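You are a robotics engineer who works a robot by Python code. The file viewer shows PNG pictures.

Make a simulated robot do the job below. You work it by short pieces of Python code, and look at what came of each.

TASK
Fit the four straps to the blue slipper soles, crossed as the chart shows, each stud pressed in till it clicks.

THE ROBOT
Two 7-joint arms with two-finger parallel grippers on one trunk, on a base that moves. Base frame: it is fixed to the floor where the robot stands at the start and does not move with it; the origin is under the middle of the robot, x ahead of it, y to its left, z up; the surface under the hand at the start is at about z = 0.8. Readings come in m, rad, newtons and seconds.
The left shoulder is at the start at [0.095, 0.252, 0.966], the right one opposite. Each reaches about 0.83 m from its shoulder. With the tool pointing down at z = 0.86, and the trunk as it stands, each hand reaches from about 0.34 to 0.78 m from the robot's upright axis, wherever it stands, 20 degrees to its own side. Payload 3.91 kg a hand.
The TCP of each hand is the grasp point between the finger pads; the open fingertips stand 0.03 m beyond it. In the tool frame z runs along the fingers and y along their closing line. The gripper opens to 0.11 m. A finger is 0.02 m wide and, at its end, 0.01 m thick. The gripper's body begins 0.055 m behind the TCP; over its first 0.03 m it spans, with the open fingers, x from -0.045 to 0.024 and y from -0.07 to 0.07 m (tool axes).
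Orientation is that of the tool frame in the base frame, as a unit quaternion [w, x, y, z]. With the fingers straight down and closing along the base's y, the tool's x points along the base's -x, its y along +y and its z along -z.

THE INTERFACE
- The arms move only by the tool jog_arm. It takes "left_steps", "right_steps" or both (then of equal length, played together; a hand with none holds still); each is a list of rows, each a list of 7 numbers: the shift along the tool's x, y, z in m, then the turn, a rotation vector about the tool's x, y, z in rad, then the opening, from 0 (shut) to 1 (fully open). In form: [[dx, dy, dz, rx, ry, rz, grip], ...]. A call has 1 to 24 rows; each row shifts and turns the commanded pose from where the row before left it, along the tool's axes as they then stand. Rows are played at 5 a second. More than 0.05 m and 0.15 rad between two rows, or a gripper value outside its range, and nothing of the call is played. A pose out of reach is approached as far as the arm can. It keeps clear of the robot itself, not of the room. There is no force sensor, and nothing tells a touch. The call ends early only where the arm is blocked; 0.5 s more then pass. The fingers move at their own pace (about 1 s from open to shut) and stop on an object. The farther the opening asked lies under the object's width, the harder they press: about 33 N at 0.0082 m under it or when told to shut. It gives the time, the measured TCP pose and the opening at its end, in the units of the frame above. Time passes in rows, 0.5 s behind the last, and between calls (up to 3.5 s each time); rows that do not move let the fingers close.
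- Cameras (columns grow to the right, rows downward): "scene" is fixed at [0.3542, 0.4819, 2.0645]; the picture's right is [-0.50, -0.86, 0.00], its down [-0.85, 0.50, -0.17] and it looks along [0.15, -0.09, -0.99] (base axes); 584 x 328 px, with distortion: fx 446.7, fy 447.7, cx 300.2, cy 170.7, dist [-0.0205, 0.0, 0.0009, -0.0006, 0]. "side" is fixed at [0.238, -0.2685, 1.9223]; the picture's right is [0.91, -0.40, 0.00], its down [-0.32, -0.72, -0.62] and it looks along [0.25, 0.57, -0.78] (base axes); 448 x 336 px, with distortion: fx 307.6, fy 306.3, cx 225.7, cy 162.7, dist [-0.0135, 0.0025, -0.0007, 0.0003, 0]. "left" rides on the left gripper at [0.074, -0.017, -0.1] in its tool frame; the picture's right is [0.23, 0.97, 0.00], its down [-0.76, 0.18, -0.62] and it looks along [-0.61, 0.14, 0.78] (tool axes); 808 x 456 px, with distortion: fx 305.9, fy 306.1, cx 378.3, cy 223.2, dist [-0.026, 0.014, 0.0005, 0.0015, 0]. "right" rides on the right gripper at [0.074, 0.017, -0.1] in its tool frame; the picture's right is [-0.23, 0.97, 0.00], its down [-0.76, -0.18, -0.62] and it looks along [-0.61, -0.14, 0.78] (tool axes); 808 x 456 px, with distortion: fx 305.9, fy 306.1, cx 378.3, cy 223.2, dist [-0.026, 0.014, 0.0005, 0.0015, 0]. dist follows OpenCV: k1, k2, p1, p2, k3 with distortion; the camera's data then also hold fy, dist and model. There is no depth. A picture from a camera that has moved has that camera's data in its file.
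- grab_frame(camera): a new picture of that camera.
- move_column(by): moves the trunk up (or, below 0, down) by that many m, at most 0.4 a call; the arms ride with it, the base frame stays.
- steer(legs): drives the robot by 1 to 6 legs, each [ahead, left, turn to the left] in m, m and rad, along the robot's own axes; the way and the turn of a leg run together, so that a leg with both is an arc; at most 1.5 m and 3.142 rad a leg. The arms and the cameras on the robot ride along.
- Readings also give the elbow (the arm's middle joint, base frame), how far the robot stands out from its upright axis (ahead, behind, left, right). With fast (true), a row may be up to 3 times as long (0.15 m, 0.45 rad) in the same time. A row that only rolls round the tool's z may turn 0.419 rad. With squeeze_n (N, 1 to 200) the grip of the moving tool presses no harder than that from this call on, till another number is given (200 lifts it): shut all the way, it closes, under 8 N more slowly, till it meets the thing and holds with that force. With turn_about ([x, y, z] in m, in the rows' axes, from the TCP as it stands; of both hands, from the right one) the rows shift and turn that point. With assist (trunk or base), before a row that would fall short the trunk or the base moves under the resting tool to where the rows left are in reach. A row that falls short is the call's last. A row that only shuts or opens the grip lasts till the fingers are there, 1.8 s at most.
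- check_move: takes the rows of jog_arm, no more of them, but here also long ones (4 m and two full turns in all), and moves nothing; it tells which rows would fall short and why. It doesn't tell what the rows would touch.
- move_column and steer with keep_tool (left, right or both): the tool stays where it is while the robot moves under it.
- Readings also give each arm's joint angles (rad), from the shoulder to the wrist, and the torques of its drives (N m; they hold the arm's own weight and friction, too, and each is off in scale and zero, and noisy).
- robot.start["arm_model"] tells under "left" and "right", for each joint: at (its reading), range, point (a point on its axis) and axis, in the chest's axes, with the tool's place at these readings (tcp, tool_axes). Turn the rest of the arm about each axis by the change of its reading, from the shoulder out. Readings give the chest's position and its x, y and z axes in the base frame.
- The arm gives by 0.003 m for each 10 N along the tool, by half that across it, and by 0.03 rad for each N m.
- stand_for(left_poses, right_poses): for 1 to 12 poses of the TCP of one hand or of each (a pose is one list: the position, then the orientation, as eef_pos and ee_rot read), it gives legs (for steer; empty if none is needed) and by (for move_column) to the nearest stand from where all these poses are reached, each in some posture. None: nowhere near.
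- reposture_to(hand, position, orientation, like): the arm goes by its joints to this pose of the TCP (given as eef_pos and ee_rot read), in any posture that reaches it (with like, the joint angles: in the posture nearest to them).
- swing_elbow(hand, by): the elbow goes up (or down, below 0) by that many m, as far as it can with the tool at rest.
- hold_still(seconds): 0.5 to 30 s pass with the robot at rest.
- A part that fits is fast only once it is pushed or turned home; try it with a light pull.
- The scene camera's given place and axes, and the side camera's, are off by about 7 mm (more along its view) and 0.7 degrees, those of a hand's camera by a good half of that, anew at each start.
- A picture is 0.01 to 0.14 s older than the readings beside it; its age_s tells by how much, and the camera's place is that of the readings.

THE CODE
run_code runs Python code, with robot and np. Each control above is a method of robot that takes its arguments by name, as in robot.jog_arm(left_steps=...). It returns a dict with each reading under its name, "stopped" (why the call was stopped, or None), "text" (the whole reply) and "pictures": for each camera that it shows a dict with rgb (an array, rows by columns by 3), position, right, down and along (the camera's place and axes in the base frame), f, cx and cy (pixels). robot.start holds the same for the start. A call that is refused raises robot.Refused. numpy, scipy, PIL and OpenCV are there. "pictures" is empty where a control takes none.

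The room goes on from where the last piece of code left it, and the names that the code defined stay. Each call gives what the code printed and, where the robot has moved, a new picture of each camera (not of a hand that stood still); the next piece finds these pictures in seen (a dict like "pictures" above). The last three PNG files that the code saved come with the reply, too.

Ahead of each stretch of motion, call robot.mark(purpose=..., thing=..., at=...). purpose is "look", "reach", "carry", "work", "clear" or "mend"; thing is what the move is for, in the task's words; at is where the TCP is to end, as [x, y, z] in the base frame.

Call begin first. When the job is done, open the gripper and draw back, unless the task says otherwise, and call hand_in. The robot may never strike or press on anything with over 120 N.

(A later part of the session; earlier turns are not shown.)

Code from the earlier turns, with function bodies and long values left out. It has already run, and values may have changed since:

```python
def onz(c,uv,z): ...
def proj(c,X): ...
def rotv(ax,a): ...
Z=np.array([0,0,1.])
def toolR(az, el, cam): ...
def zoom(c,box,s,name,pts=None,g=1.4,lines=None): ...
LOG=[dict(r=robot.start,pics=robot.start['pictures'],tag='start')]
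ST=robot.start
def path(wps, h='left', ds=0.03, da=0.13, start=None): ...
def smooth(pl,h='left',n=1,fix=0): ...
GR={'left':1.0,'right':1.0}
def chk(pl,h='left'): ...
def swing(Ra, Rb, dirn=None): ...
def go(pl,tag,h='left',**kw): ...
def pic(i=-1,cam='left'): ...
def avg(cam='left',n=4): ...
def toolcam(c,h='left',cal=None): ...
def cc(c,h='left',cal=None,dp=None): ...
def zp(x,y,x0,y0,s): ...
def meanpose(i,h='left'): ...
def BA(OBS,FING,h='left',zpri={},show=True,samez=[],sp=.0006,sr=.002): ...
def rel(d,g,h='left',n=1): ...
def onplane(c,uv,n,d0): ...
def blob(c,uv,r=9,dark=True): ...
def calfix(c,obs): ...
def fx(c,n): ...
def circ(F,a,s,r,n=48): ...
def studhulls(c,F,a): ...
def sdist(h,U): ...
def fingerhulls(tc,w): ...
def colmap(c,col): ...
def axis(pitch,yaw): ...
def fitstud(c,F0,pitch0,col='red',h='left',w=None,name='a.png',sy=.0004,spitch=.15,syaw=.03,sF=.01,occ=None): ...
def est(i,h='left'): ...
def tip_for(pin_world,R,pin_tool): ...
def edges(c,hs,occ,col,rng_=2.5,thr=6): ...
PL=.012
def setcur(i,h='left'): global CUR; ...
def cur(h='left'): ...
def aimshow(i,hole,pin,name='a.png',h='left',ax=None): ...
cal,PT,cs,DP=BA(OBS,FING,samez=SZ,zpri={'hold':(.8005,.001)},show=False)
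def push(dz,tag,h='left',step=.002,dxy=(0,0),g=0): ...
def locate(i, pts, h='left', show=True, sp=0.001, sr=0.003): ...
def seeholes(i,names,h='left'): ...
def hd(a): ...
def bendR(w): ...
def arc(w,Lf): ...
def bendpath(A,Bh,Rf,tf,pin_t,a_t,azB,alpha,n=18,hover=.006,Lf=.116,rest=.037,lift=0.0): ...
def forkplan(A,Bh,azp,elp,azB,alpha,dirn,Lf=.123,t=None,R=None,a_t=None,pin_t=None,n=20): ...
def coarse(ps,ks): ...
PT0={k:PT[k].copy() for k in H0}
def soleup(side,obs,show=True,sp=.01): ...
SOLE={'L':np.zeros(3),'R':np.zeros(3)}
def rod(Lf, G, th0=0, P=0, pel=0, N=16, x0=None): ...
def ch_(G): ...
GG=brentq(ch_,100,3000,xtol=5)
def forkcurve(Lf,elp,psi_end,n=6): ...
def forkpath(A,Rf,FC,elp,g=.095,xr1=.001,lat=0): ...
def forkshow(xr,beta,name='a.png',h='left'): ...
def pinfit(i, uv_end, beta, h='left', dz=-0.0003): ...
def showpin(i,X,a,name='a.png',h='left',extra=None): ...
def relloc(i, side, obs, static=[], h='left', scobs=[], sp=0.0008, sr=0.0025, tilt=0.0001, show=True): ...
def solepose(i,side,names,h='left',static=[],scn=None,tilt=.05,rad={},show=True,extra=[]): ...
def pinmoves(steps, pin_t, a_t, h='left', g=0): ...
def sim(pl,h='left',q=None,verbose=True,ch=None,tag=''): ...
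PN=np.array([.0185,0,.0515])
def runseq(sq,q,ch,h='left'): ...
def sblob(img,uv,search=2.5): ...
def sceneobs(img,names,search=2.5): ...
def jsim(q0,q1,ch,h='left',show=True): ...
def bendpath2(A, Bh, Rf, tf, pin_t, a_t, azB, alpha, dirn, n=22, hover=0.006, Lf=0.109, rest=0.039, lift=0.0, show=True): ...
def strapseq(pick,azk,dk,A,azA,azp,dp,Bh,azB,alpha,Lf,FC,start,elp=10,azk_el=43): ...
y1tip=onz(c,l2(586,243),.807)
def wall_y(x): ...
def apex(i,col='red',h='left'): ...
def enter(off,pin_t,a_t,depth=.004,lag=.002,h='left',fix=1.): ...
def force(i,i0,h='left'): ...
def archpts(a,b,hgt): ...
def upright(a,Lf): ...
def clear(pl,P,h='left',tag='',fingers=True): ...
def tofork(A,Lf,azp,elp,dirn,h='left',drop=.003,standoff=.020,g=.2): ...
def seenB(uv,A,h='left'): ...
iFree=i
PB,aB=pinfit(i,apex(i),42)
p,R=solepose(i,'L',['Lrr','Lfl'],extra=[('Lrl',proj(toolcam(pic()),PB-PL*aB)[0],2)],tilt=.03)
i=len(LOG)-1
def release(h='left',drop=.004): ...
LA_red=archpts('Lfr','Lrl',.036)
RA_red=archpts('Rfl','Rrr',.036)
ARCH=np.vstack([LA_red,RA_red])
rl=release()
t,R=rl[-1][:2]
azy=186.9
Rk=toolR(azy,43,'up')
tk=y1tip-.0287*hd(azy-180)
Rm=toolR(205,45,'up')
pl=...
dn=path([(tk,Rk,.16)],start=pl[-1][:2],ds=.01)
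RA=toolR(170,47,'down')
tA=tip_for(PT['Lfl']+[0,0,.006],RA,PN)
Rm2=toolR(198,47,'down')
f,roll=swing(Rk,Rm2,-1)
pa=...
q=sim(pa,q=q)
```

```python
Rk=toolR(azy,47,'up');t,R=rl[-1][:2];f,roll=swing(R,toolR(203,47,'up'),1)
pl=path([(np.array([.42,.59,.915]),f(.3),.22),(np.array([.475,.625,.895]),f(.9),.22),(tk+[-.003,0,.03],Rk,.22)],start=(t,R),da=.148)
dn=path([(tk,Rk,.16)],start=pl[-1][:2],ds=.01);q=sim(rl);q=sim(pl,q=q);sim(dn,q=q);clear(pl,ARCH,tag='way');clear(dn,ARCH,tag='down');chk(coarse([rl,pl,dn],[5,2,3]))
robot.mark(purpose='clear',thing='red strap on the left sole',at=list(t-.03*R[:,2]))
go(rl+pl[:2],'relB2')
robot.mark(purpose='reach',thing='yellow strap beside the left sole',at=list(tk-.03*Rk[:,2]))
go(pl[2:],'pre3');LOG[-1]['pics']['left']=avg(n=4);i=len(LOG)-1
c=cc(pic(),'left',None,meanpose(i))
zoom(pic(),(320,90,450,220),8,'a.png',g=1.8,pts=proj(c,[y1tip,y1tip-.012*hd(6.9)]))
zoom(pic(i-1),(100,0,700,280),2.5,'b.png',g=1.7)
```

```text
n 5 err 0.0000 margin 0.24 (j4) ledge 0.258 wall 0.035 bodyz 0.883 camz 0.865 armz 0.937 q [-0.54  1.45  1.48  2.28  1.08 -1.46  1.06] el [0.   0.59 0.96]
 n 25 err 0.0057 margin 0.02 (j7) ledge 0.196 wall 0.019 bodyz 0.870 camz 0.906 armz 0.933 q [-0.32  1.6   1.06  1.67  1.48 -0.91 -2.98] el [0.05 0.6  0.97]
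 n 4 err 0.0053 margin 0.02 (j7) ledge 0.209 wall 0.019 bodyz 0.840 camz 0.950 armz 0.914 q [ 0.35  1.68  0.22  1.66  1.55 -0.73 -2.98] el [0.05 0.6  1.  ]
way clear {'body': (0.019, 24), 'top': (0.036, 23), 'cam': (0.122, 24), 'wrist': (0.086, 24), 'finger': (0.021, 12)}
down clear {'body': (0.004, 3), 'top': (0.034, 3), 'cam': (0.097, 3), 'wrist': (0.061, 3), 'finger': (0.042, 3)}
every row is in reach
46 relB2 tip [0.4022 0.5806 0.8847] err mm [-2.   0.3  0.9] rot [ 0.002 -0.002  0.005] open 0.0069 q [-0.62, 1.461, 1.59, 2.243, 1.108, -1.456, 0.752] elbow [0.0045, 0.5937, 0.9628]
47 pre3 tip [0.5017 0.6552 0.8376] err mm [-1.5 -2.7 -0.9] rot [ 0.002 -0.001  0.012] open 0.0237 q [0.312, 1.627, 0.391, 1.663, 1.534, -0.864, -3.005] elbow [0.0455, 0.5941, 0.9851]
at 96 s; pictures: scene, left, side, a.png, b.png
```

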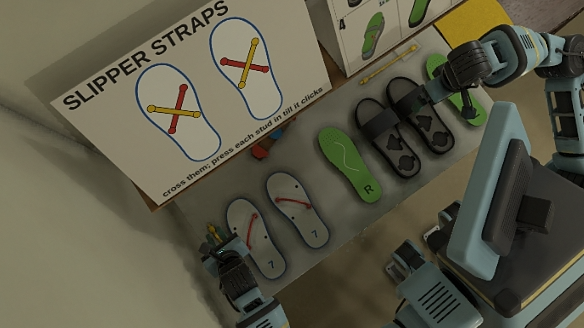

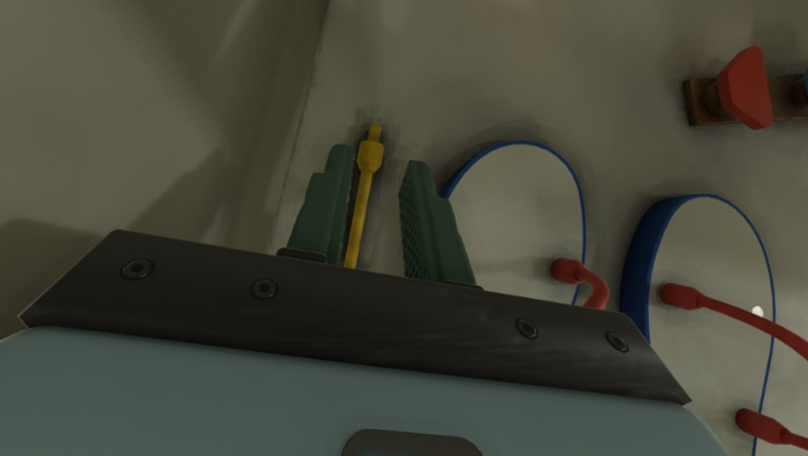

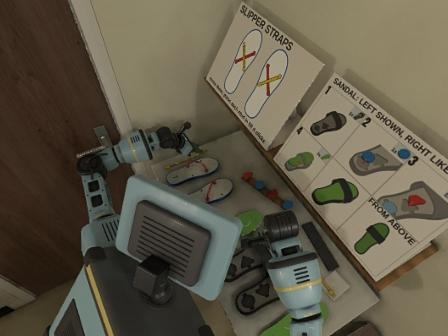

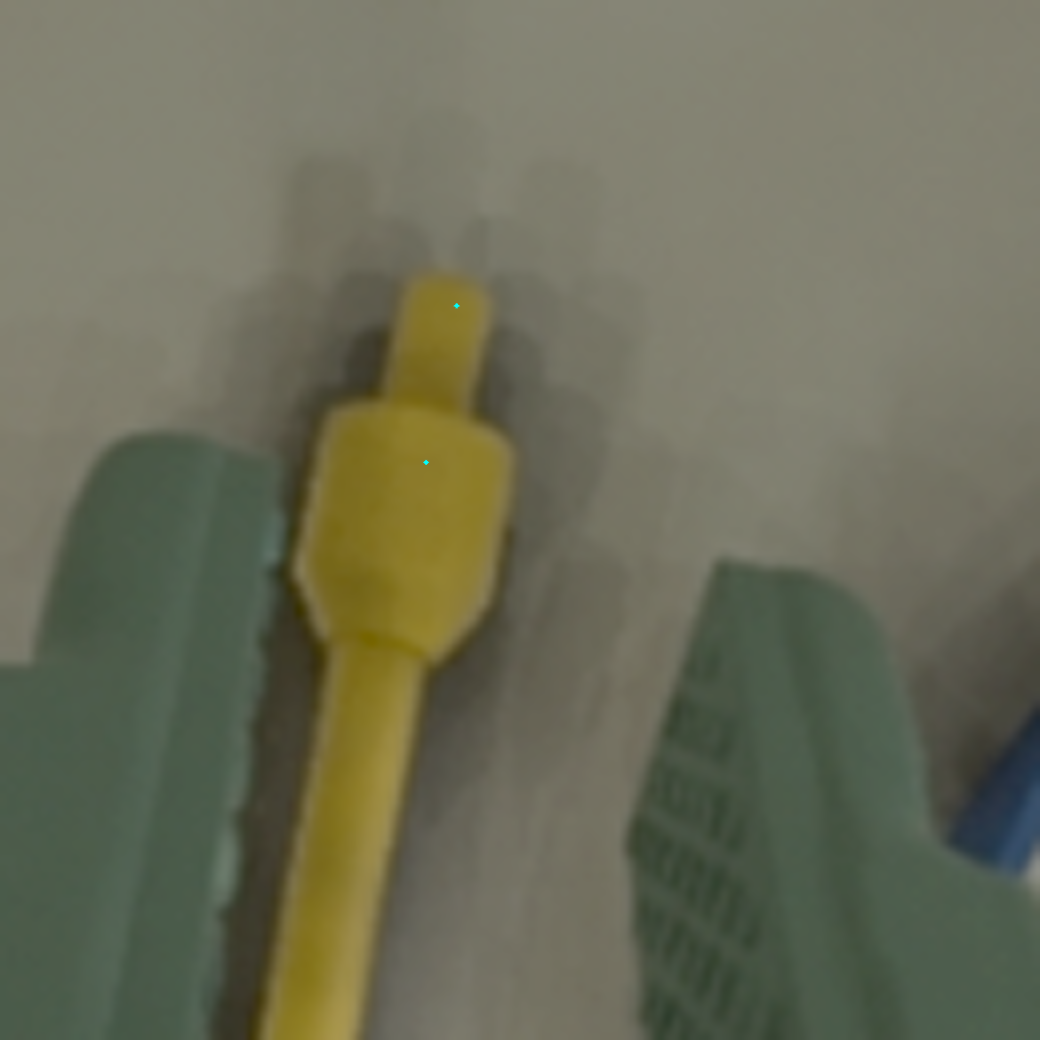

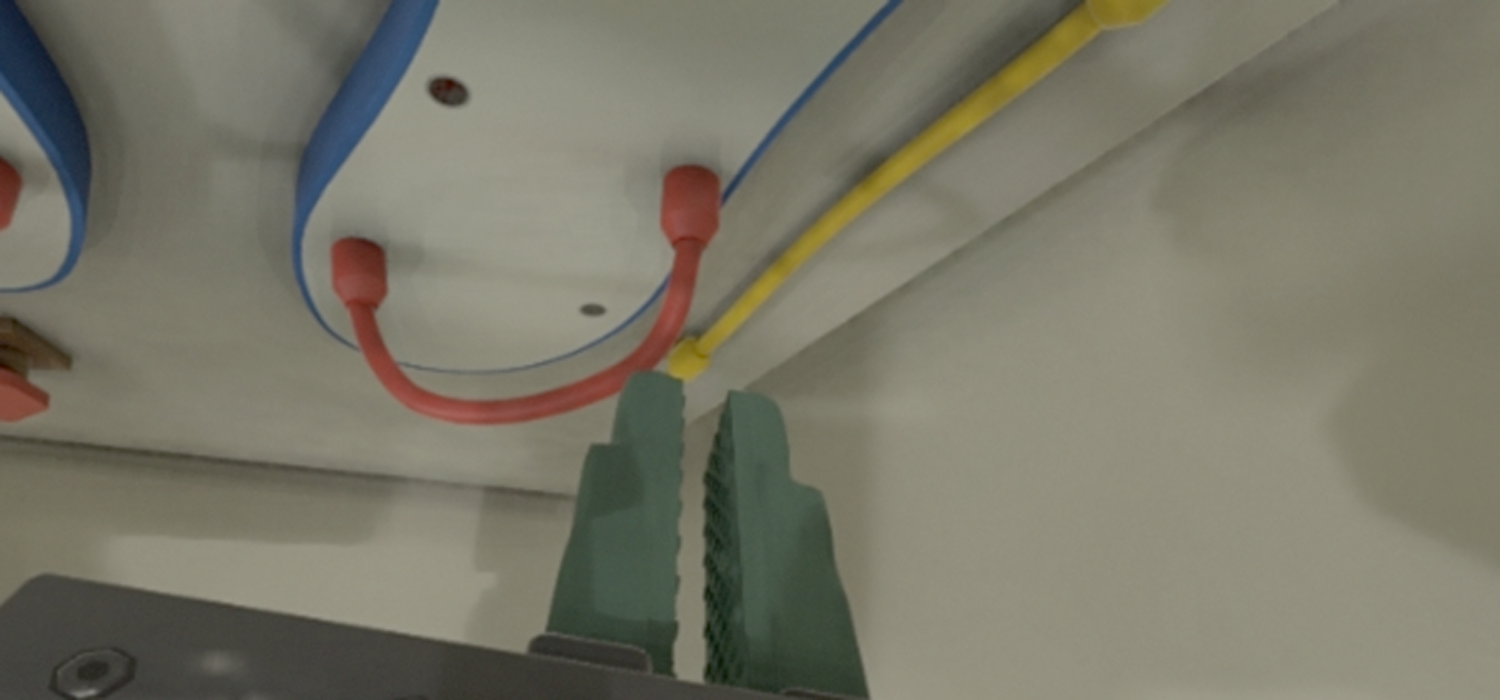

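```python
_path=path
def path(wps,h='left',ds=0.03,da=0.13,start=None):
    g=GR[h]
    if start is not None: GR[h]=start[2] if len(start)>2 else wps[0][2]
    try: return _path(wps,h,ds,da,None if start is None else start[:2])
    finally: GR[h]=g
ptip=onz(c,zp(449,284,320,90,8),.807);back=onz(c,zp(311,1030,320,90,8),.805);azs=np.degrees(np.arctan2(*(ptip-back)[1::-1]));print(ptip,azs)
Rk=toolR(187.5,47,'up');tk=ptip-.029*hd(7);tk[2]=.8079
pl=path([(tk,Rk,.16)],ds=.009);sim(pl);chk(pl);go(pl,'at3');LOG[-1]['pics']['left']=avg(n=4);i=len(LOG)-1
print(force(i,i-1));t,R=cur();p=t-.03*R[:,2]
X=R.T@(ptip-p);a=R.T@hd(7);print('pin',X,'rim',X-.024*a,a);x0,y0=showpin(i,X,a);print(x0,y0)
```

```text
[0.5361 0.6623 0.807 ] 7.5915364527991445
 n 4 err 0.0022 margin 0.02 (j7) ledge 0.210 wall 0.019 bodyz 0.839 camz 0.950 armz 0.914 q [ 0.35  1.7   0.2   1.65  1.57 -0.7  -2.98] el [0.05 0.6  1.  ]
every row is in reach
48 at3 tip [0.5027 0.6563 0.8305] err mm [-4.6 -2.6 22.6] rot [ 0.001 -0.001  0.003] open 0.0206 q [0.332, 1.648, 0.321, 1.655, 1.552, -0.813, -3.009] elbow [0.0498, 0.5953, 0.9891]
[ 1.4  0.5 -0.7]
pin [ 0.0081 -0.0013  0.0701] rim [-0.0094 -0.0016  0.0537] [0.7308 0.0113 0.6825]
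333 83
at 97 s; pictures: scene, left, side, a.png
```

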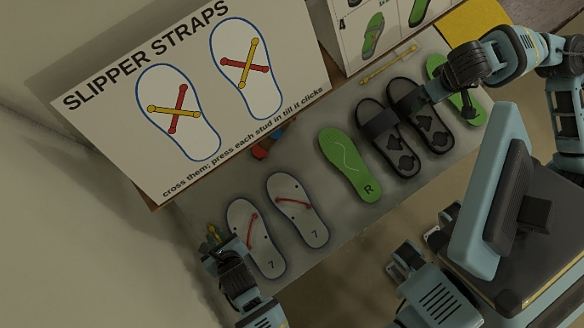

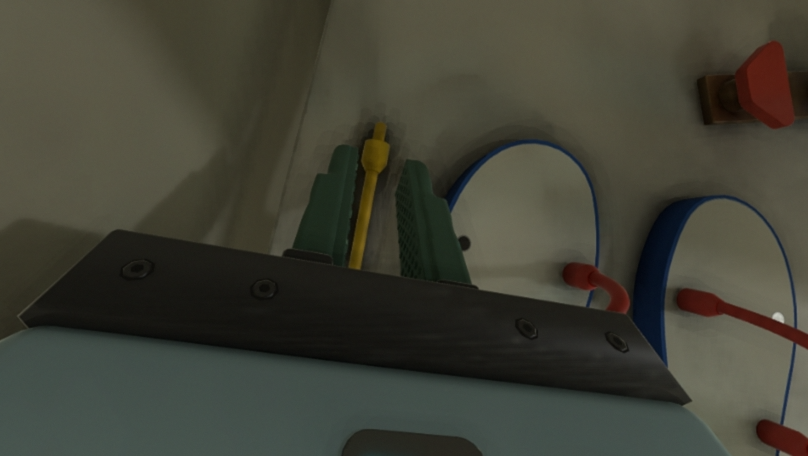

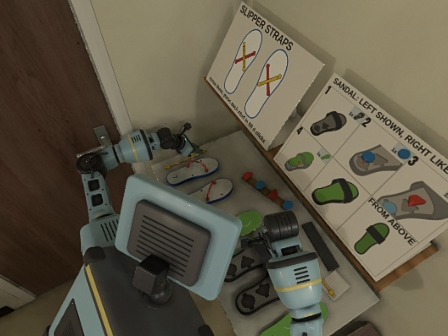

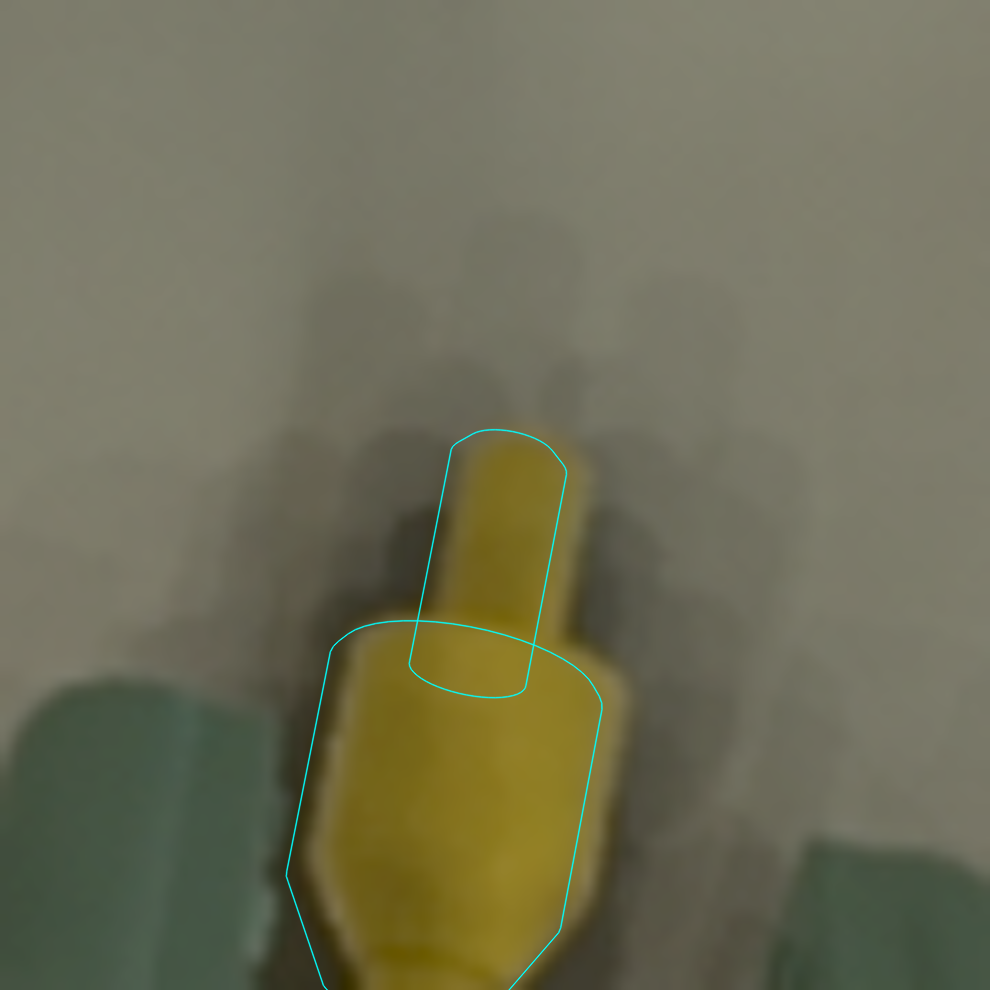

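```python
print(ST['stopped']);print(ST['text']);print(LOG[-2]['r']['text'][:300])
```

```text
None
time_s: 97.1
left_eef_pos: [0.4824, 0.6535, 0.8524]
left_ee_rot: [-0.025, 0.928, 0.062, 0.366]
left_opening: 0.0206
left_joint angles: [0.332, 1.648, 0.321, 1.655, 1.552, -0.813, -3.009]
left_joint torques: [10.36, 14.89, 9.11, -0.47, -0.15, 0.68, -0.07]
left_elbow: [0.0498, 0.5953, 0.9891]
left hand out of reach, approached as far as the arm can: row 2 (row 2: joint 7 at its end (1 is at the shoulder); short by 0.008 m and 0.017 rad)
right_eef_pos: [0.4977, -0.0027, 1.0511]
right_ee_rot: [0.002, 0.004, 1.0, 0.002]
right_opening: 0.1097
right_joint angles: [2.683, 0.337, -1.36, 1.477, -1.15, 1.943, -1.724]
right_joint torques: [13.49, -0.37, 5.26, -2.41, -0.06, -0.05, -0.1]
right_elbow: [0.4262, -0.2793, 1.1154]
left joints allow a turn about the tool's z of: [0.0, -5.934]
trunk travel left (down, up): [-0.223, 0.291]
robot x, y, heading: [-0.0005, -0.0009, 0.145]
stands out: [0.599, 0.323, 0.654, 0.406]
chest position: [0.0782, 0.0108, 0.9792]
chest axes: [[0.7852, 0.1132, -0.6088], [-0.1427, 0.9898, 0.0], [0.6026, 0.0869, 0.7933]]
time_s: 96.3
left_eef_pos: [0.4814, 0.6525, 0.8595]
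left_ee_rot: [-0.025, 0.928, 0.061, 0.366]
left_opening: 0.0237
left_joint angles: [0.312, 1.627, 0.391, 1.663, 1.534, -0.864, -3.005]
left_joint torques: [10.46, 14.86, 9.37, -0.14, -0.14, 0.57, -0.04]
left_elbow: [0.0455, 0.5941, 0.9851]
right_ee
at 97 s; pictures: none, as the robot has not moved
```

```python
_go2=go
def go(pl,tag,h='left',**kw):
    r=_go2(pl,tag,h,**kw)
    for l in r['text'].split('\n'):
        if 'reach' in l or 'block' in l or 'short' in l: print('!!',l)
    return r
c=cc(pic(),'left',None,meanpose(i));ptip2=onz(c,zp(530,452,x0,y0,11),.807);print(ptip2);ptip=(ptip+2*ptip2)/3
Rk2=Rk@rotv(Z,-.055);tk=ptip-.029*hd(7.5);tk[2]=.8082
t,R=cur();pl=path([(t+(tk-t)*.25,Rk2,.17),(tk,Rk2,.16)],ds=.009);sim(pl);chk(pl);clear(pl,ARCH)
robot.mark(purpose='reach',thing='yellow strap beside the left sole',at=list(tk-.03*Rk2[:,2]))
go(pl,'at3');LOG[-1]['pics']['left']=avg(n=4);i=len(LOG)-1
print(force(i,i-1));t,R=cur();p=t-.03*R[:,2]
X=R.T@(ptip-p);a=R.T@hd(7.3);print('pin',X,'rim',X-.024*a,a);x0,y0=showpin(i,X,a);print(x0,y0)
```

```text
[0.5363 0.6614 0.807 ]
 n 3 err 0.0000 margin 0.04 (j7) ledge 0.212 wall 0.018 bodyz 0.839 camz 0.949 armz 0.914 q [ 0.26  1.68  0.3   1.64  1.58 -0.72 -2.95] el [0.05 0.6  1.  ]
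every row is in reach
 clear {'body': (0.005, 2), 'top': (0.031, 2), 'cam': (0.097, 2), 'wrist': (0.059, 2), 'finger': (0.043, 2)}
49 at3 tip [0.507  0.66   0.8083] err mm [-0.5  2.   0.1] rot [-0.003 -0.    -0.002] open 0.0178 q [0.253, 1.686, 0.298, 1.634, 1.585, -0.712, -2.958] elbow [0.054, 0.5945, 0.9979]
[-0.7  0.1  0.1]
pin [0.0205 0.0031 0.0507] rim [0.003  0.002  0.0343] [0.7303 0.0433 0.6817]
348 75
at 98 s; pictures: scene, left, side, a.png
```

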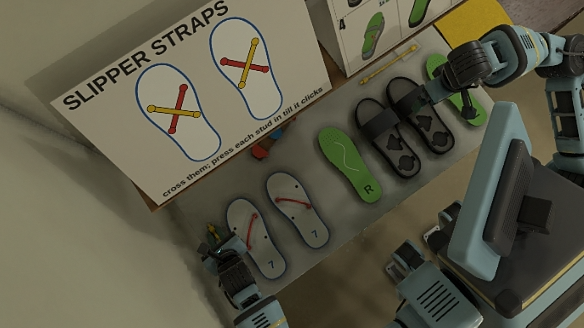

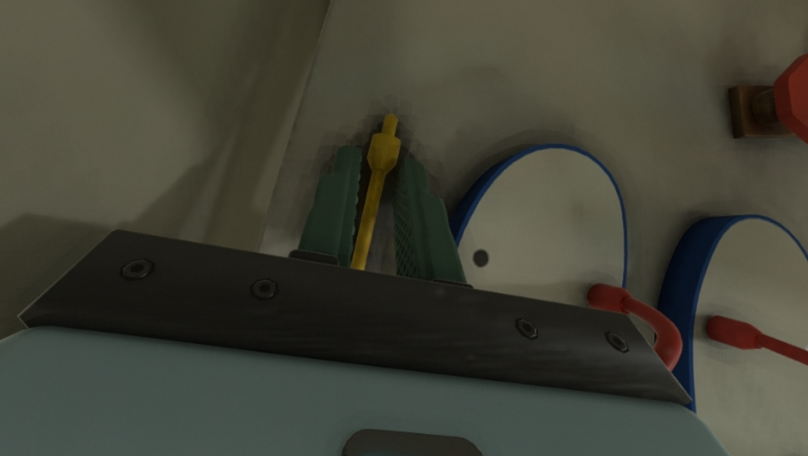

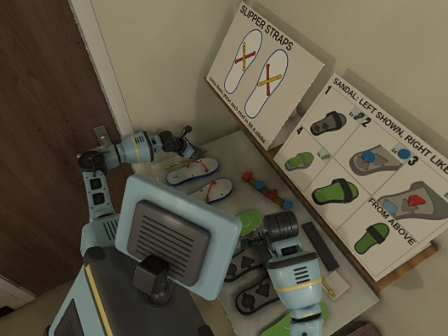

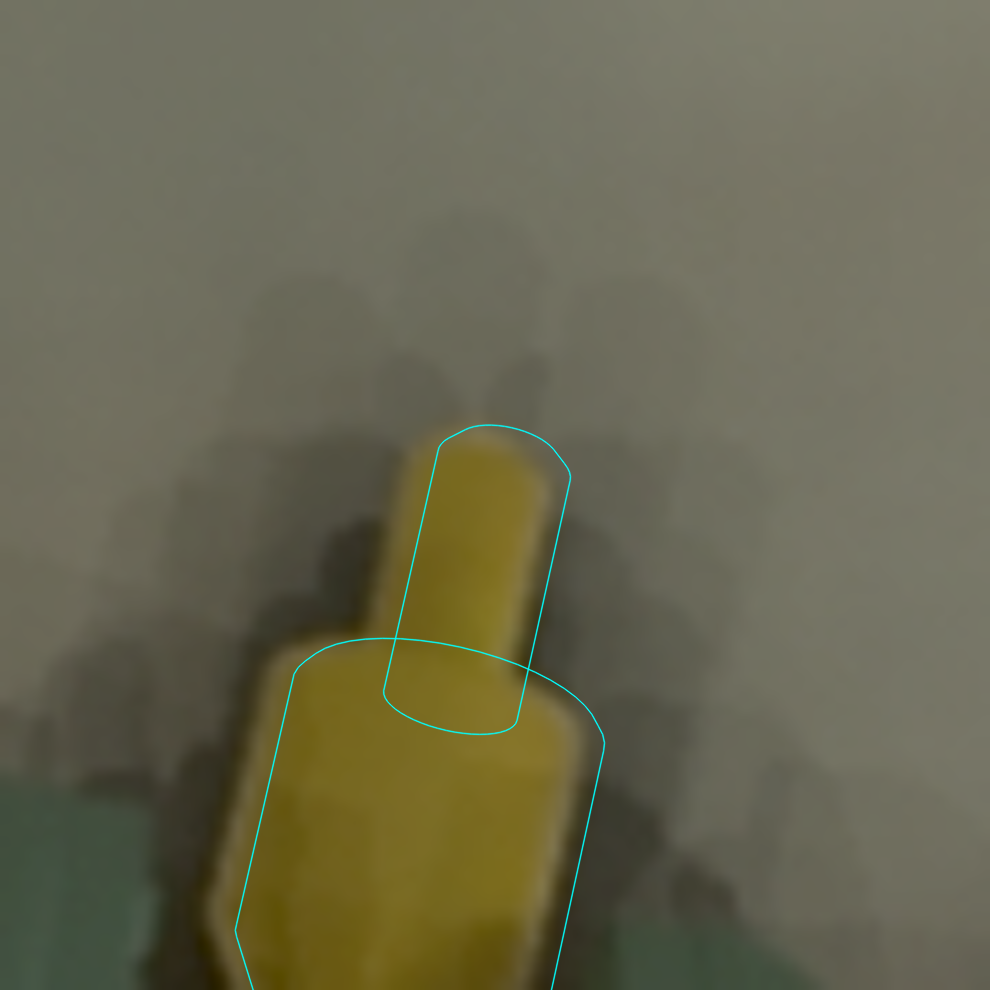

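```python
go(rel([0,0,0],0),'close3');LOG[-1]['pics']['left']=avg(n=6);i=len(LOG)-1
PA,aA=pinfit(i,apex(i,'yellow'),46,dz=0.);print(PA);showpin(i,PA,aA)
sc=avg('scene',6);soleup('L',sceneobs(sc,['Lrr']),sp=.002)
ob=[('Lfl',blob(pic(i),(481,258),12),.3)];p,R=relloc(i,'L',ob,[],scobs=sceneobs(sc,['Lrr']))
LA_red=archpts('Lfr','Lrl',.036);ARCH=np.vstack([LA_red,RA_red])
t,R=cur();RA=toolR(168,44,'down');tA=tip_for(PT['Lfl']+[0,0,.007],RA,PA)
f,roll=swing(R,toolR(198,46,'down'),-1);print(roll)
pa=path([(t+[-.002,-.002,.035],R@rotv(Z,-.02),0,.018),(np.array([.50,.632,.915]),f(.08),0),(np.array([.49,.59,.93]),f(.45),0),(np.array([.487,.59,.905]),f(.95),0),(tA+[0,0,.015],RA,0),(tA,RA,0,.008)],da=.146)
q=sim(pa);clear(pa,ARCH,tag='carry');clear([(tA-[0,0,.02],RA,0),(tA-[0,0,.018],RA,.15)],ARCH,tag='seat');chk(pa)
```

```text
50 close3 tip [0.5068 0.6587 0.809 ] err mm [-0.2 -1.1  1. ] rot [ 0.001 -0.002  0.001] open 0.0055 q [0.258, 1.682, 0.298, 1.635, 1.581, -0.716, -2.958] elbow [0.0534, 0.5954, 0.9988]
[ 0.0201 -0.0001  0.0511]
sole L [0.0041 0.0016 0.0192] [0.4 0.2]
sole [ 0.0035  0.0026  0.0453 -0.      0.     -0.    ] hand [-0. -0.  0. -0.  0. -0.] res [ 0.  0. -0.  0.]
-3.2183266121829033
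 n 31 err 0.0000 margin 0.05 (j7) ledge 0.173 wall 0.018 bodyz 0.857 camz 0.872 armz 0.933 q [ 0.52  1.43  0.38  1.72  1.67 -1.06 -0.28] el [0.03 0.59 0.93]
carry clear {'body': (0.01, 0), 'top': (0.032, 0), 'cam': (0.082, 30), 'wrist': (0.073, 0), 'finger': (0.014, 30)}
seat clear {'body': (0.026, 0), 'top': (0.031, 0), 'cam': (0.076, 0), 'wrist': (0.083, 0), 'finger': (0.003, 1)}
every row is in reach
at 99 s; pictures: scene, left, side, a.png
```

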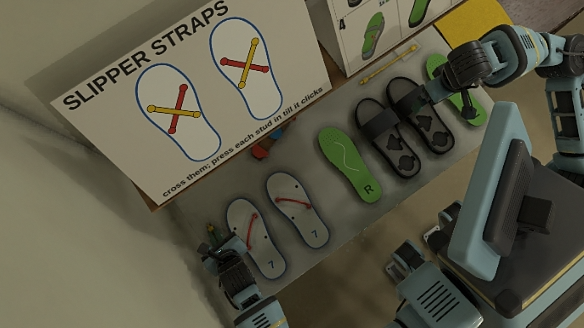

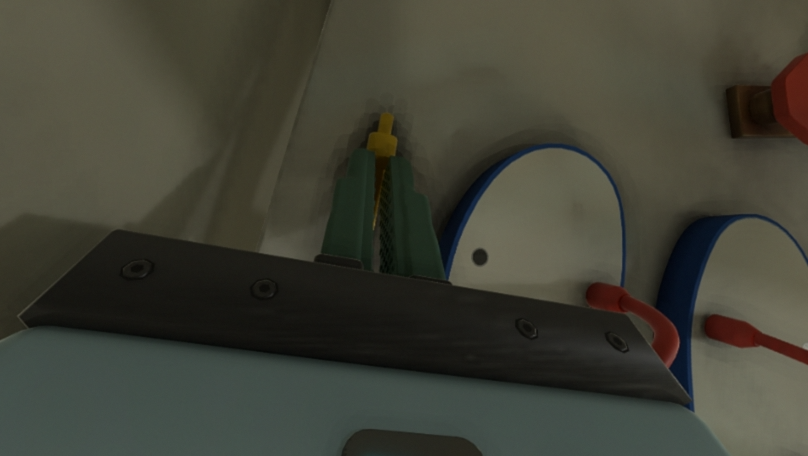

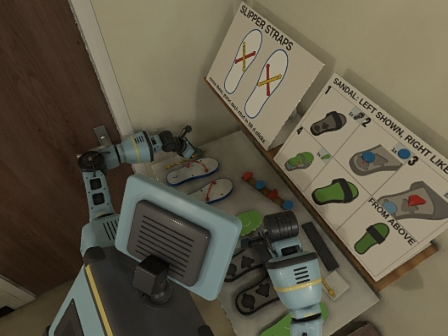

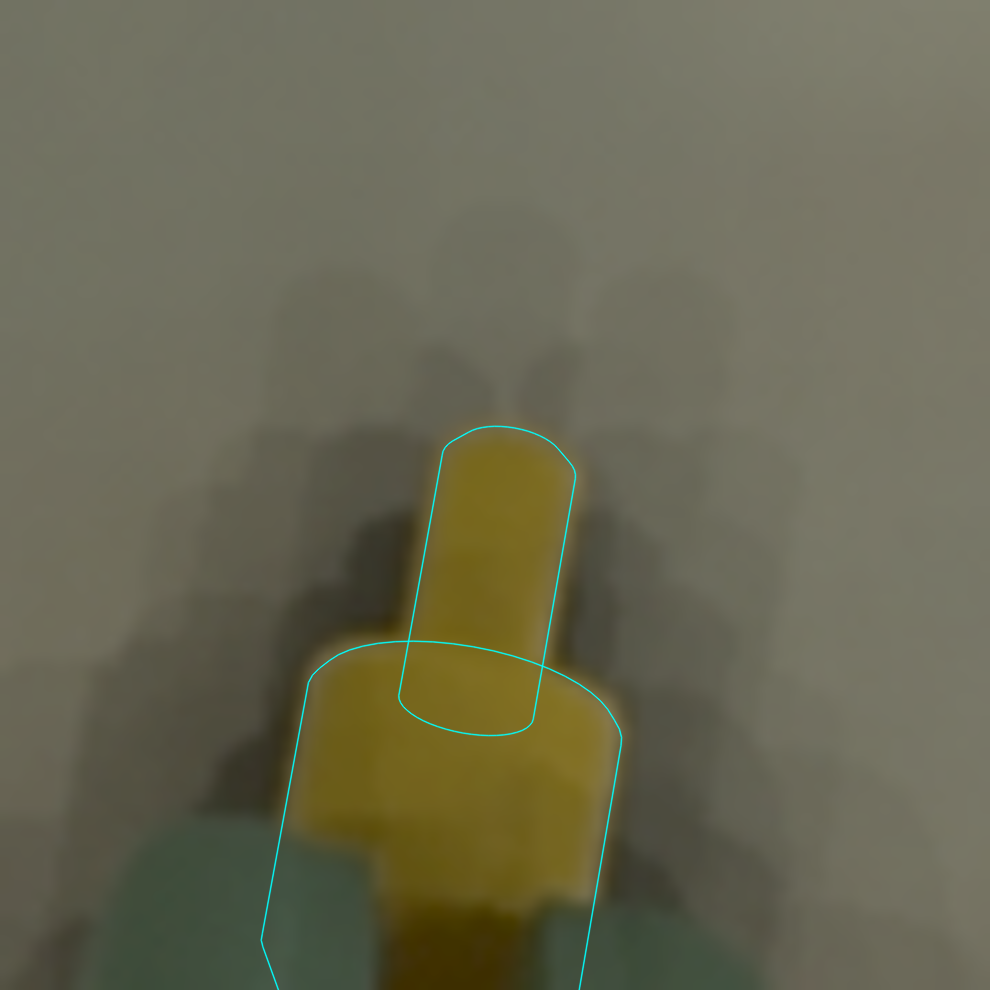

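```python
def tail(pl,a_t,Lf,P,G=None):
    out=[]
    for k,(t,R,g) in enumerate(pl):
        u=-(R@a_t);th0=np.arccos(u[2]);d=np.r_[u[:2],0];d/=np.linalg.norm(d)+1e-9
        pts,e,_=rod(Lf-.008,G or GG,th0,N=8);pts=np.vstack([pts,pts[-1]+.015*e,pts[-1]+.029*e]);W=t+.006*u+pts[:,:1]*d+pts[:,1:]*Z
        Wf=np.vstack([W[:-1]+(W[1:]-W[:-1])*s for s in(0,.33,.66)]+[W[-1:]])
        out.append((k,round(np.linalg.norm(Wf[:,None]-P[None],axis=2).min()-.009,3),np.round(W[-1],3)))
    return out
for o in tail(pa,aA,.158,ARCH)[::2]: print(o)
```

```text
(0, np.float64(0.047), array([0.355, 0.631, 0.733]))
(2, np.float64(0.021), array([0.354, 0.612, 0.774]))
(4, np.float64(0.016), array([0.355, 0.577, 0.823]))
(6, np.float64(0.018), array([0.363, 0.54 , 0.832]))
(8, np.float64(0.028), array([0.375, 0.505, 0.845]))
(10, np.float64(0.042), array([0.389, 0.473, 0.862]))
(12, np.float64(0.051), array([0.407, 0.445, 0.883]))
(14, np.float64(0.038), array([0.427, 0.426, 0.903]))
(16, np.float64(0.046), array([0.448, 0.418, 0.924]))
(18, np.float64(0.057), array([0.47 , 0.416, 0.949]))
(20, np.float64(0.055), array([0.492, 0.424, 0.978]))
(22, np.float64(0.052), array([0.511, 0.445, 1.014]))
(24, np.float64(0.05), array([0.525, 0.49 , 1.054]))
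(26, np.float64(0.043), array([0.51 , 0.549, 1.07 ]))
(28, np.float64(0.04), array([0.484, 0.602, 1.054]))
(30, np.float64(0.039), array([0.484, 0.602, 1.039]))
at 99 s; pictures: none, as the robot has not moved
```

```python
pa=path([(t+[-.002,-.002,.035],R@rotv(Z,-.02),0,.018),(np.array([.502,.648,.925]),f(.03),0),(np.array([.495,.61,.94]),f(.2),0),(np.array([.49,.59,.935]),f(.5),0),(np.array([.487,.59,.905]),f(.95),0),(tA+[0,0,.015],RA,0),(tA,RA,0,.008)],da=.147)
pa=smooth(pa,n=1,fix=2);q=sim(pa);clear(pa,ARCH,tag='carry');chk(pa);print(min(o[1] for o in tail(pa,aA,.158,ARCH)))
robot.mark(purpose='carry',thing='yellow strap to the left sole, front outer hole',at=list(tA-.03*RA[:,2]))
go(pa[:14],'carry3');go(pa[14:],'over3');LOG[-1]['pics']['left']=avg(n=6);i=len(LOG)-1;iFree=i
PA2,_=pinfit(i,apex(i,'yellow'),45,dz=0.);print(PA2)
x0,y0=showpin(i,PA2,axis(np.radians(45),0),extra=proj(cc(pic(),'left',None,meanpose(i)),[PT['Lfl']]));print(x0,y0)
```

```text
n 31 err 0.0000 margin 0.05 (j7) ledge 0.168 wall 0.018 bodyz 0.857 camz 0.872 armz 0.933 q [ 0.53  1.43  0.38  1.72  1.67 -1.06 -0.27] el [0.03 0.59 0.93]
carry clear {'body': (0.01, 0), 'top': (0.032, 0), 'cam': (0.082, 30), 'wrist': (0.073, 0), 'finger': (0.014, 30)}
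every row is in reach
0.027
51 carry3 tip [0.4921 0.5945 0.9352] err mm [ 0.7 -1.2 -1.2] rot [-0.002  0.006  0.001] open 0.0053 q [0.609, 1.747, 0.3, 1.845, 1.508, -1.065, -1.363] elbow [0.0432, 0.5896, 1.0291]
52 over3 tip [0.4848 0.6017 0.8513] err mm [ 1.1 -0.2 -2.8] rot [-0.    -0.001  0.005] open 0.0055 q [0.649, 1.361, 0.332, 1.731, 1.606, -1.136, -0.264] elbow [0.0401, 0.5931, 0.9028]
[ 0.0192 -0.0003  0.0514]
341 76
at 107 s; pictures: scene, left, side, a.png
```

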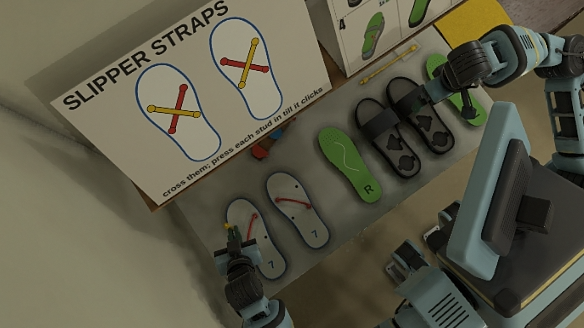

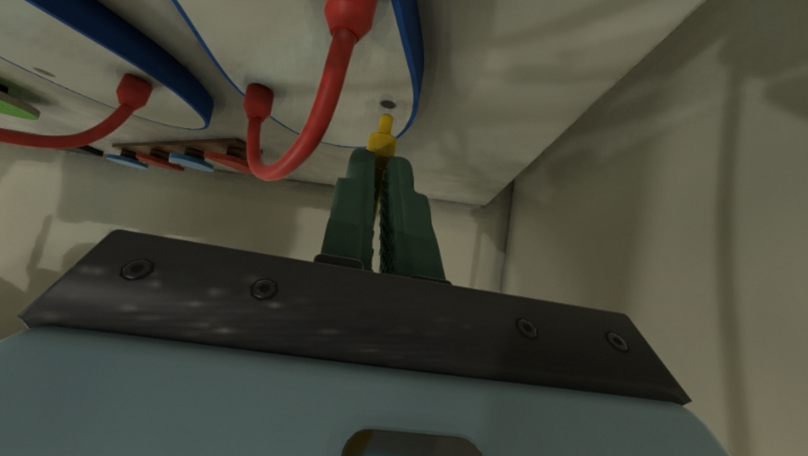

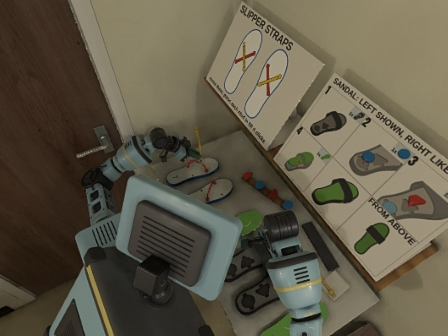

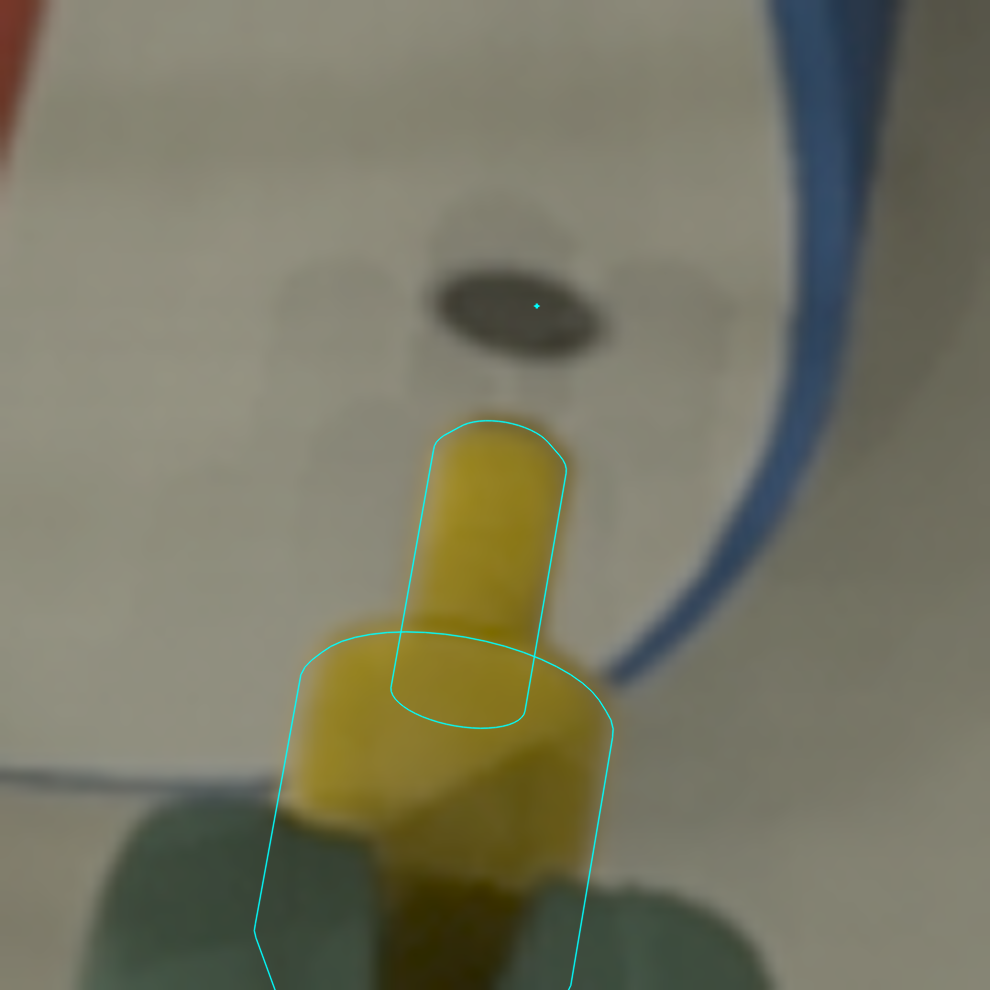

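```python
import inspect
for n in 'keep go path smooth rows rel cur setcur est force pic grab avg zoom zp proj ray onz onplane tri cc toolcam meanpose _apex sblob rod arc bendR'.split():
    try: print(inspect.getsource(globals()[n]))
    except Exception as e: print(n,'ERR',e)
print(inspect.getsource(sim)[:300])
i=52
PA,aA=pinfit(i,apex(i,'yellow'),43,dz=0.);print(PA,aA)
print(showpin(i,PA,aA))
```

```text
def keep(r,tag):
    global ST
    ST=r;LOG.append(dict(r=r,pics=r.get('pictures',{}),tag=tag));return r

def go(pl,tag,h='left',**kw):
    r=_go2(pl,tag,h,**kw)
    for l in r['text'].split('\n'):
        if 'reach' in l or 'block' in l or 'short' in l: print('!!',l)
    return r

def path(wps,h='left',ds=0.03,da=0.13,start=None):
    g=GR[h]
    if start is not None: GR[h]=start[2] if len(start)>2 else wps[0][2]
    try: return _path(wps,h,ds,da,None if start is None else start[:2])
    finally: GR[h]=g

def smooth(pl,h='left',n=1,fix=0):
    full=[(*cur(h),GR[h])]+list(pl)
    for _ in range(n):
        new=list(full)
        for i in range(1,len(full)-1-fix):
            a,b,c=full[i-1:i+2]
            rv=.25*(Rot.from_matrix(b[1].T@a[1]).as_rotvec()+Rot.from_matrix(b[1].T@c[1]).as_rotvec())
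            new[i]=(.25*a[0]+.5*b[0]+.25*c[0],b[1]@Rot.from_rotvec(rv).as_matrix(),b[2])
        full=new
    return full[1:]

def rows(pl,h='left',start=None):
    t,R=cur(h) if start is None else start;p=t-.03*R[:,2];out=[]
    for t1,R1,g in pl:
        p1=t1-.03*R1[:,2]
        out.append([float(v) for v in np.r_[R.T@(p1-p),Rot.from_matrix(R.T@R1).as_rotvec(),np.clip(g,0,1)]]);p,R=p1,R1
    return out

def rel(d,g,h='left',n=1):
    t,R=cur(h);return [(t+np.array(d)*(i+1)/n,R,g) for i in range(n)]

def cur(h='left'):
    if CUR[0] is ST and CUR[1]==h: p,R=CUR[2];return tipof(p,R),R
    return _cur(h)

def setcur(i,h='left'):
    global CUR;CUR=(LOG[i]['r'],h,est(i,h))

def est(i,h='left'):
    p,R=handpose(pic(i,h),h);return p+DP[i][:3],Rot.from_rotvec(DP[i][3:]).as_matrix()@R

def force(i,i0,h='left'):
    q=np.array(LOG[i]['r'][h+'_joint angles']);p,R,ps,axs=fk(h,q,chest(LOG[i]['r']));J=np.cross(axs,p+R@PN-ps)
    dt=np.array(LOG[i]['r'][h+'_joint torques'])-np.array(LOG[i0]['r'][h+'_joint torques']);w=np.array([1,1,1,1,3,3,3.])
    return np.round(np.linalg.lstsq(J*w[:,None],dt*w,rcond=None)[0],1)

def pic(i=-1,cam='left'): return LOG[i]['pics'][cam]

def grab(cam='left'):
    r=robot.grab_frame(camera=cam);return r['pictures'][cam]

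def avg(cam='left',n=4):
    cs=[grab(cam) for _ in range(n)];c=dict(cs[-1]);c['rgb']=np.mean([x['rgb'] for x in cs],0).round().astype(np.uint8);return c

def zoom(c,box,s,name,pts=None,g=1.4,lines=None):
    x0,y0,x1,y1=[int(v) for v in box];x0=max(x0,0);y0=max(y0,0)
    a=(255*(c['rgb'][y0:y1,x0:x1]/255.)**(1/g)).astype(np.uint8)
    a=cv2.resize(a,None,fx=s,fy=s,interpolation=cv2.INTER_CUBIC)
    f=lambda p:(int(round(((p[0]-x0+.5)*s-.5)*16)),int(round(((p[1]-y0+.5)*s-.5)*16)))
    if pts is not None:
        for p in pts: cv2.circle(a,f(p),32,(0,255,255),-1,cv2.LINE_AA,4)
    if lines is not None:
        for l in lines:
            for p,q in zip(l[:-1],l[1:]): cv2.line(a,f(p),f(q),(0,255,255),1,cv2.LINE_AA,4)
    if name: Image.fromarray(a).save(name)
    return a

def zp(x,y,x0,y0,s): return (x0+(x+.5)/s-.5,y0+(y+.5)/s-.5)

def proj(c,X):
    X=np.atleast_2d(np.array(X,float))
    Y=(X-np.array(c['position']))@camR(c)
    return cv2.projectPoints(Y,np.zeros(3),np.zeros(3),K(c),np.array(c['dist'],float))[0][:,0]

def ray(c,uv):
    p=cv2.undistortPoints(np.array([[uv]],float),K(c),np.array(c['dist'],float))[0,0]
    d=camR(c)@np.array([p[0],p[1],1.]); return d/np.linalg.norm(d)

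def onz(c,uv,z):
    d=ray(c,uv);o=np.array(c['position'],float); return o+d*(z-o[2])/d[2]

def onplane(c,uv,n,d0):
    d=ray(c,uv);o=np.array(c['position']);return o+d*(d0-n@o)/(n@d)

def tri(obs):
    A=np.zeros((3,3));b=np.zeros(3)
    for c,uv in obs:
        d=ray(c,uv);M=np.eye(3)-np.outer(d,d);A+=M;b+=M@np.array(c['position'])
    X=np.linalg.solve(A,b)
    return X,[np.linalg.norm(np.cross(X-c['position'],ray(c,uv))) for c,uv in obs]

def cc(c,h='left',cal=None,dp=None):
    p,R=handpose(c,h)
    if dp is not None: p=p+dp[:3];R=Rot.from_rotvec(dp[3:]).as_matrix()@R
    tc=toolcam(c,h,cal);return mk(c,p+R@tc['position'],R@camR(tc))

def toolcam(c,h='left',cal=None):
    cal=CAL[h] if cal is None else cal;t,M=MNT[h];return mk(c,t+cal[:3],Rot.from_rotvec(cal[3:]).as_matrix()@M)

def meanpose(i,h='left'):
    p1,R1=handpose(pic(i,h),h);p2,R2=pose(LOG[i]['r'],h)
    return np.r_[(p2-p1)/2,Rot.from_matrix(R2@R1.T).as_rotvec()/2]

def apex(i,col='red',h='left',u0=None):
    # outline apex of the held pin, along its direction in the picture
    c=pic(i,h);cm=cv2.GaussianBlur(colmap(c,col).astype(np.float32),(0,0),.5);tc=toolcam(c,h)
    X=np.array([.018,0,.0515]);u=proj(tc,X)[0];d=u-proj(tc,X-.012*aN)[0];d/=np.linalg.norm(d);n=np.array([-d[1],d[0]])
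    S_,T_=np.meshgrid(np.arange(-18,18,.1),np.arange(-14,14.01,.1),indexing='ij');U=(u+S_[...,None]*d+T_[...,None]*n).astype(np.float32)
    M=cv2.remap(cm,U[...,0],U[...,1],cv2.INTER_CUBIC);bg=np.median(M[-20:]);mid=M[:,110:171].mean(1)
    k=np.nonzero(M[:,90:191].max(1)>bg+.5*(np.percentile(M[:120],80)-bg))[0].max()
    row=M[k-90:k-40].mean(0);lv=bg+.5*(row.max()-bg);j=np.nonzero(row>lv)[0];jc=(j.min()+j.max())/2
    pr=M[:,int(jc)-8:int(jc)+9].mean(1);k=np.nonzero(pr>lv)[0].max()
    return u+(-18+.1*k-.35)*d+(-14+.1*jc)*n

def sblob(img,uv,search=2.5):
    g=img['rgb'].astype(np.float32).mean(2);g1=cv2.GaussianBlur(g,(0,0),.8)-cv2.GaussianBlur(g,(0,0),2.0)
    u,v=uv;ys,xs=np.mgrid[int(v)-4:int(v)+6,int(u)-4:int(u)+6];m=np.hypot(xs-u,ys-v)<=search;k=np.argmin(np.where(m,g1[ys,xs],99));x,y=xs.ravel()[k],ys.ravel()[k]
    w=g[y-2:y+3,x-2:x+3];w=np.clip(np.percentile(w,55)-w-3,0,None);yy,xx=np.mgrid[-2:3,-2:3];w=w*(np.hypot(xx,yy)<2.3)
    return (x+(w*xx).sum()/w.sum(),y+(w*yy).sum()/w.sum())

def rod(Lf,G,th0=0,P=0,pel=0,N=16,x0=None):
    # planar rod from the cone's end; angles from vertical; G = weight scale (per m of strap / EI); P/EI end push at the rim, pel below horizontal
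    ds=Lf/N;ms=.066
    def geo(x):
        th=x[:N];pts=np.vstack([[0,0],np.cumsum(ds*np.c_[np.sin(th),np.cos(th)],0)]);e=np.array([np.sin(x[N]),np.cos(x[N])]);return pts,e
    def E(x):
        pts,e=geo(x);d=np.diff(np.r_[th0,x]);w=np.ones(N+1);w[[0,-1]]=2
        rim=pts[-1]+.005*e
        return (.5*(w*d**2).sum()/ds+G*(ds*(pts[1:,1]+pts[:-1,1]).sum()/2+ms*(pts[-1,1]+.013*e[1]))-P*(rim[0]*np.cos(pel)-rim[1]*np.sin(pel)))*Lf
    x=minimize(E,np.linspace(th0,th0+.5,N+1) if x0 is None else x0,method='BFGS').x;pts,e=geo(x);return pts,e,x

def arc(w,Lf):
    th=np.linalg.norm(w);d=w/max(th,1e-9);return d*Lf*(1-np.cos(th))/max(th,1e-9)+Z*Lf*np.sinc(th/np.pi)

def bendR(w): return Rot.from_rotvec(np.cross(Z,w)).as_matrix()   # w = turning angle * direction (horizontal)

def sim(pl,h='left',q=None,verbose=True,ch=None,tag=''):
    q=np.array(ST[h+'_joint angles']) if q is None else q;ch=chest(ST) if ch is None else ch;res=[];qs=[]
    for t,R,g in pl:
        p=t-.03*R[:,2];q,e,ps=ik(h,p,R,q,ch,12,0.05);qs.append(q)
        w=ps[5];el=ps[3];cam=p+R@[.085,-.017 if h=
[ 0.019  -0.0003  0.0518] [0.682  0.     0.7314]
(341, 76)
at 107 s; pictures: a.png
```

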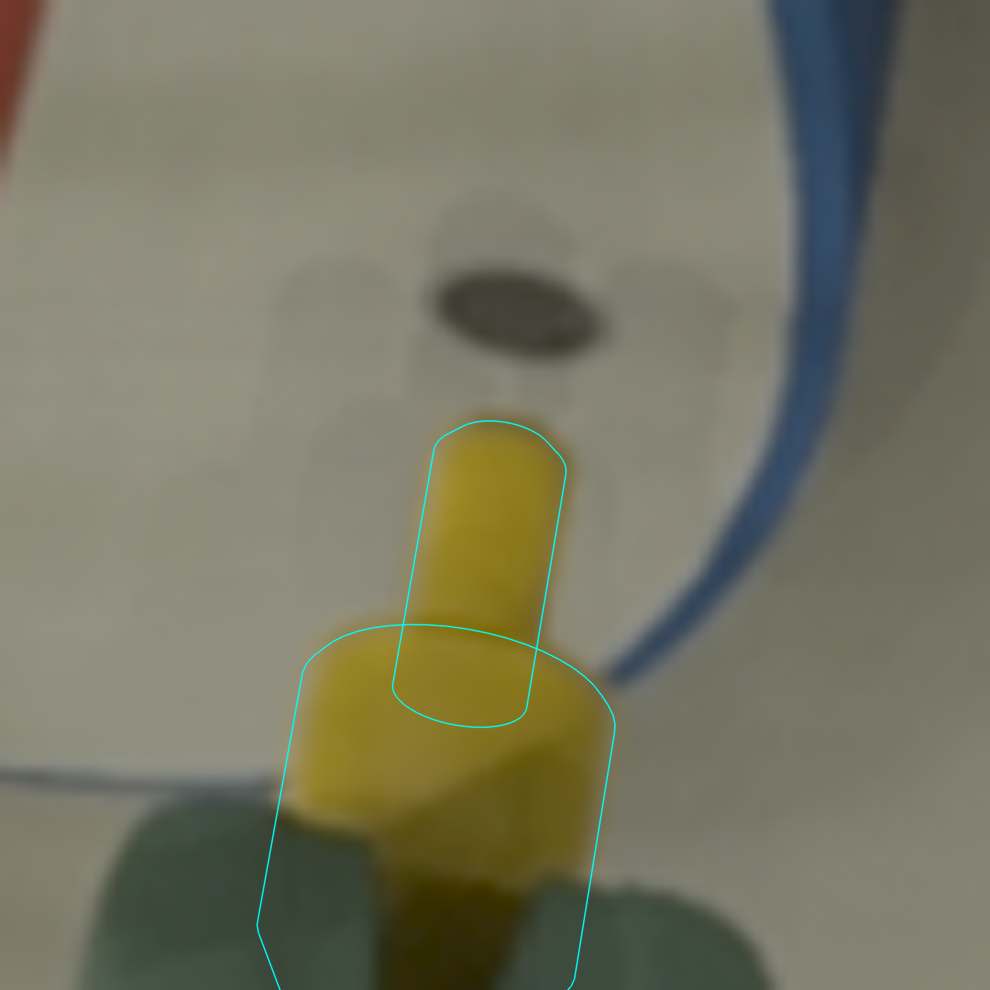

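```python
i=52
sc=avg('scene',6)
print('before',PT['Lfl'],SOLE['L'])
u=blob(pic(i,'left'),(387.5,104),12);print(u)
S0=SOLE['L'].copy()
p,R=relloc(i,'L',[('Lfl',u,.35)],scobs=sceneobs(sc,['Lrr']))
P=p+R@PA;off=P-PT['Lfl'];print('off',off,'axis',R@aA)
c=cc(pic(i,'left'),'left',None,DP[i])
zoom(pic(i,'left'),(200,0,520,220),3,'a.png',pts=proj(c,[PT[k] for k in('Lfl','Lfr','Lrl','Lrr')]))
cs=fx(sc,'scene');uu=proj(cs,[PT[k] for k in PT0]);print(uu)
zoom(sc,(uu[:,0].min()-40,uu[:,1].min()-40,uu[:,0].max()+40,uu[:,1].max()+40),6,'b.png',pts=uu)
```

```text
before [0.4848 0.6015 0.818 ] [0.0035 0.0026 0.0453]
(np.float64(387.6735337632247), np.float64(104.11562404042095))
sole [ 0.0039  0.0022  0.0328  0.     -0.      0.    ] hand [-0.  -0.  -0.1 -0.   0.  -0. ] res [-0. -0. -0. -0.]
off [0.0017 0.0001 0.0055] axis [ 0.0527 -0.0106 -0.9986]
[[296.1103 186.0846]
 [276.5511 199.9215]
 [308.6462 205.9931]
 [292.5033 217.5615]
 [255.0088 214.7774]
 [234.4238 228.0954]
 [265.2737 236.6728]
 [248.167  247.714 ]]
at 107 s; pictures: a.png, b.png
```

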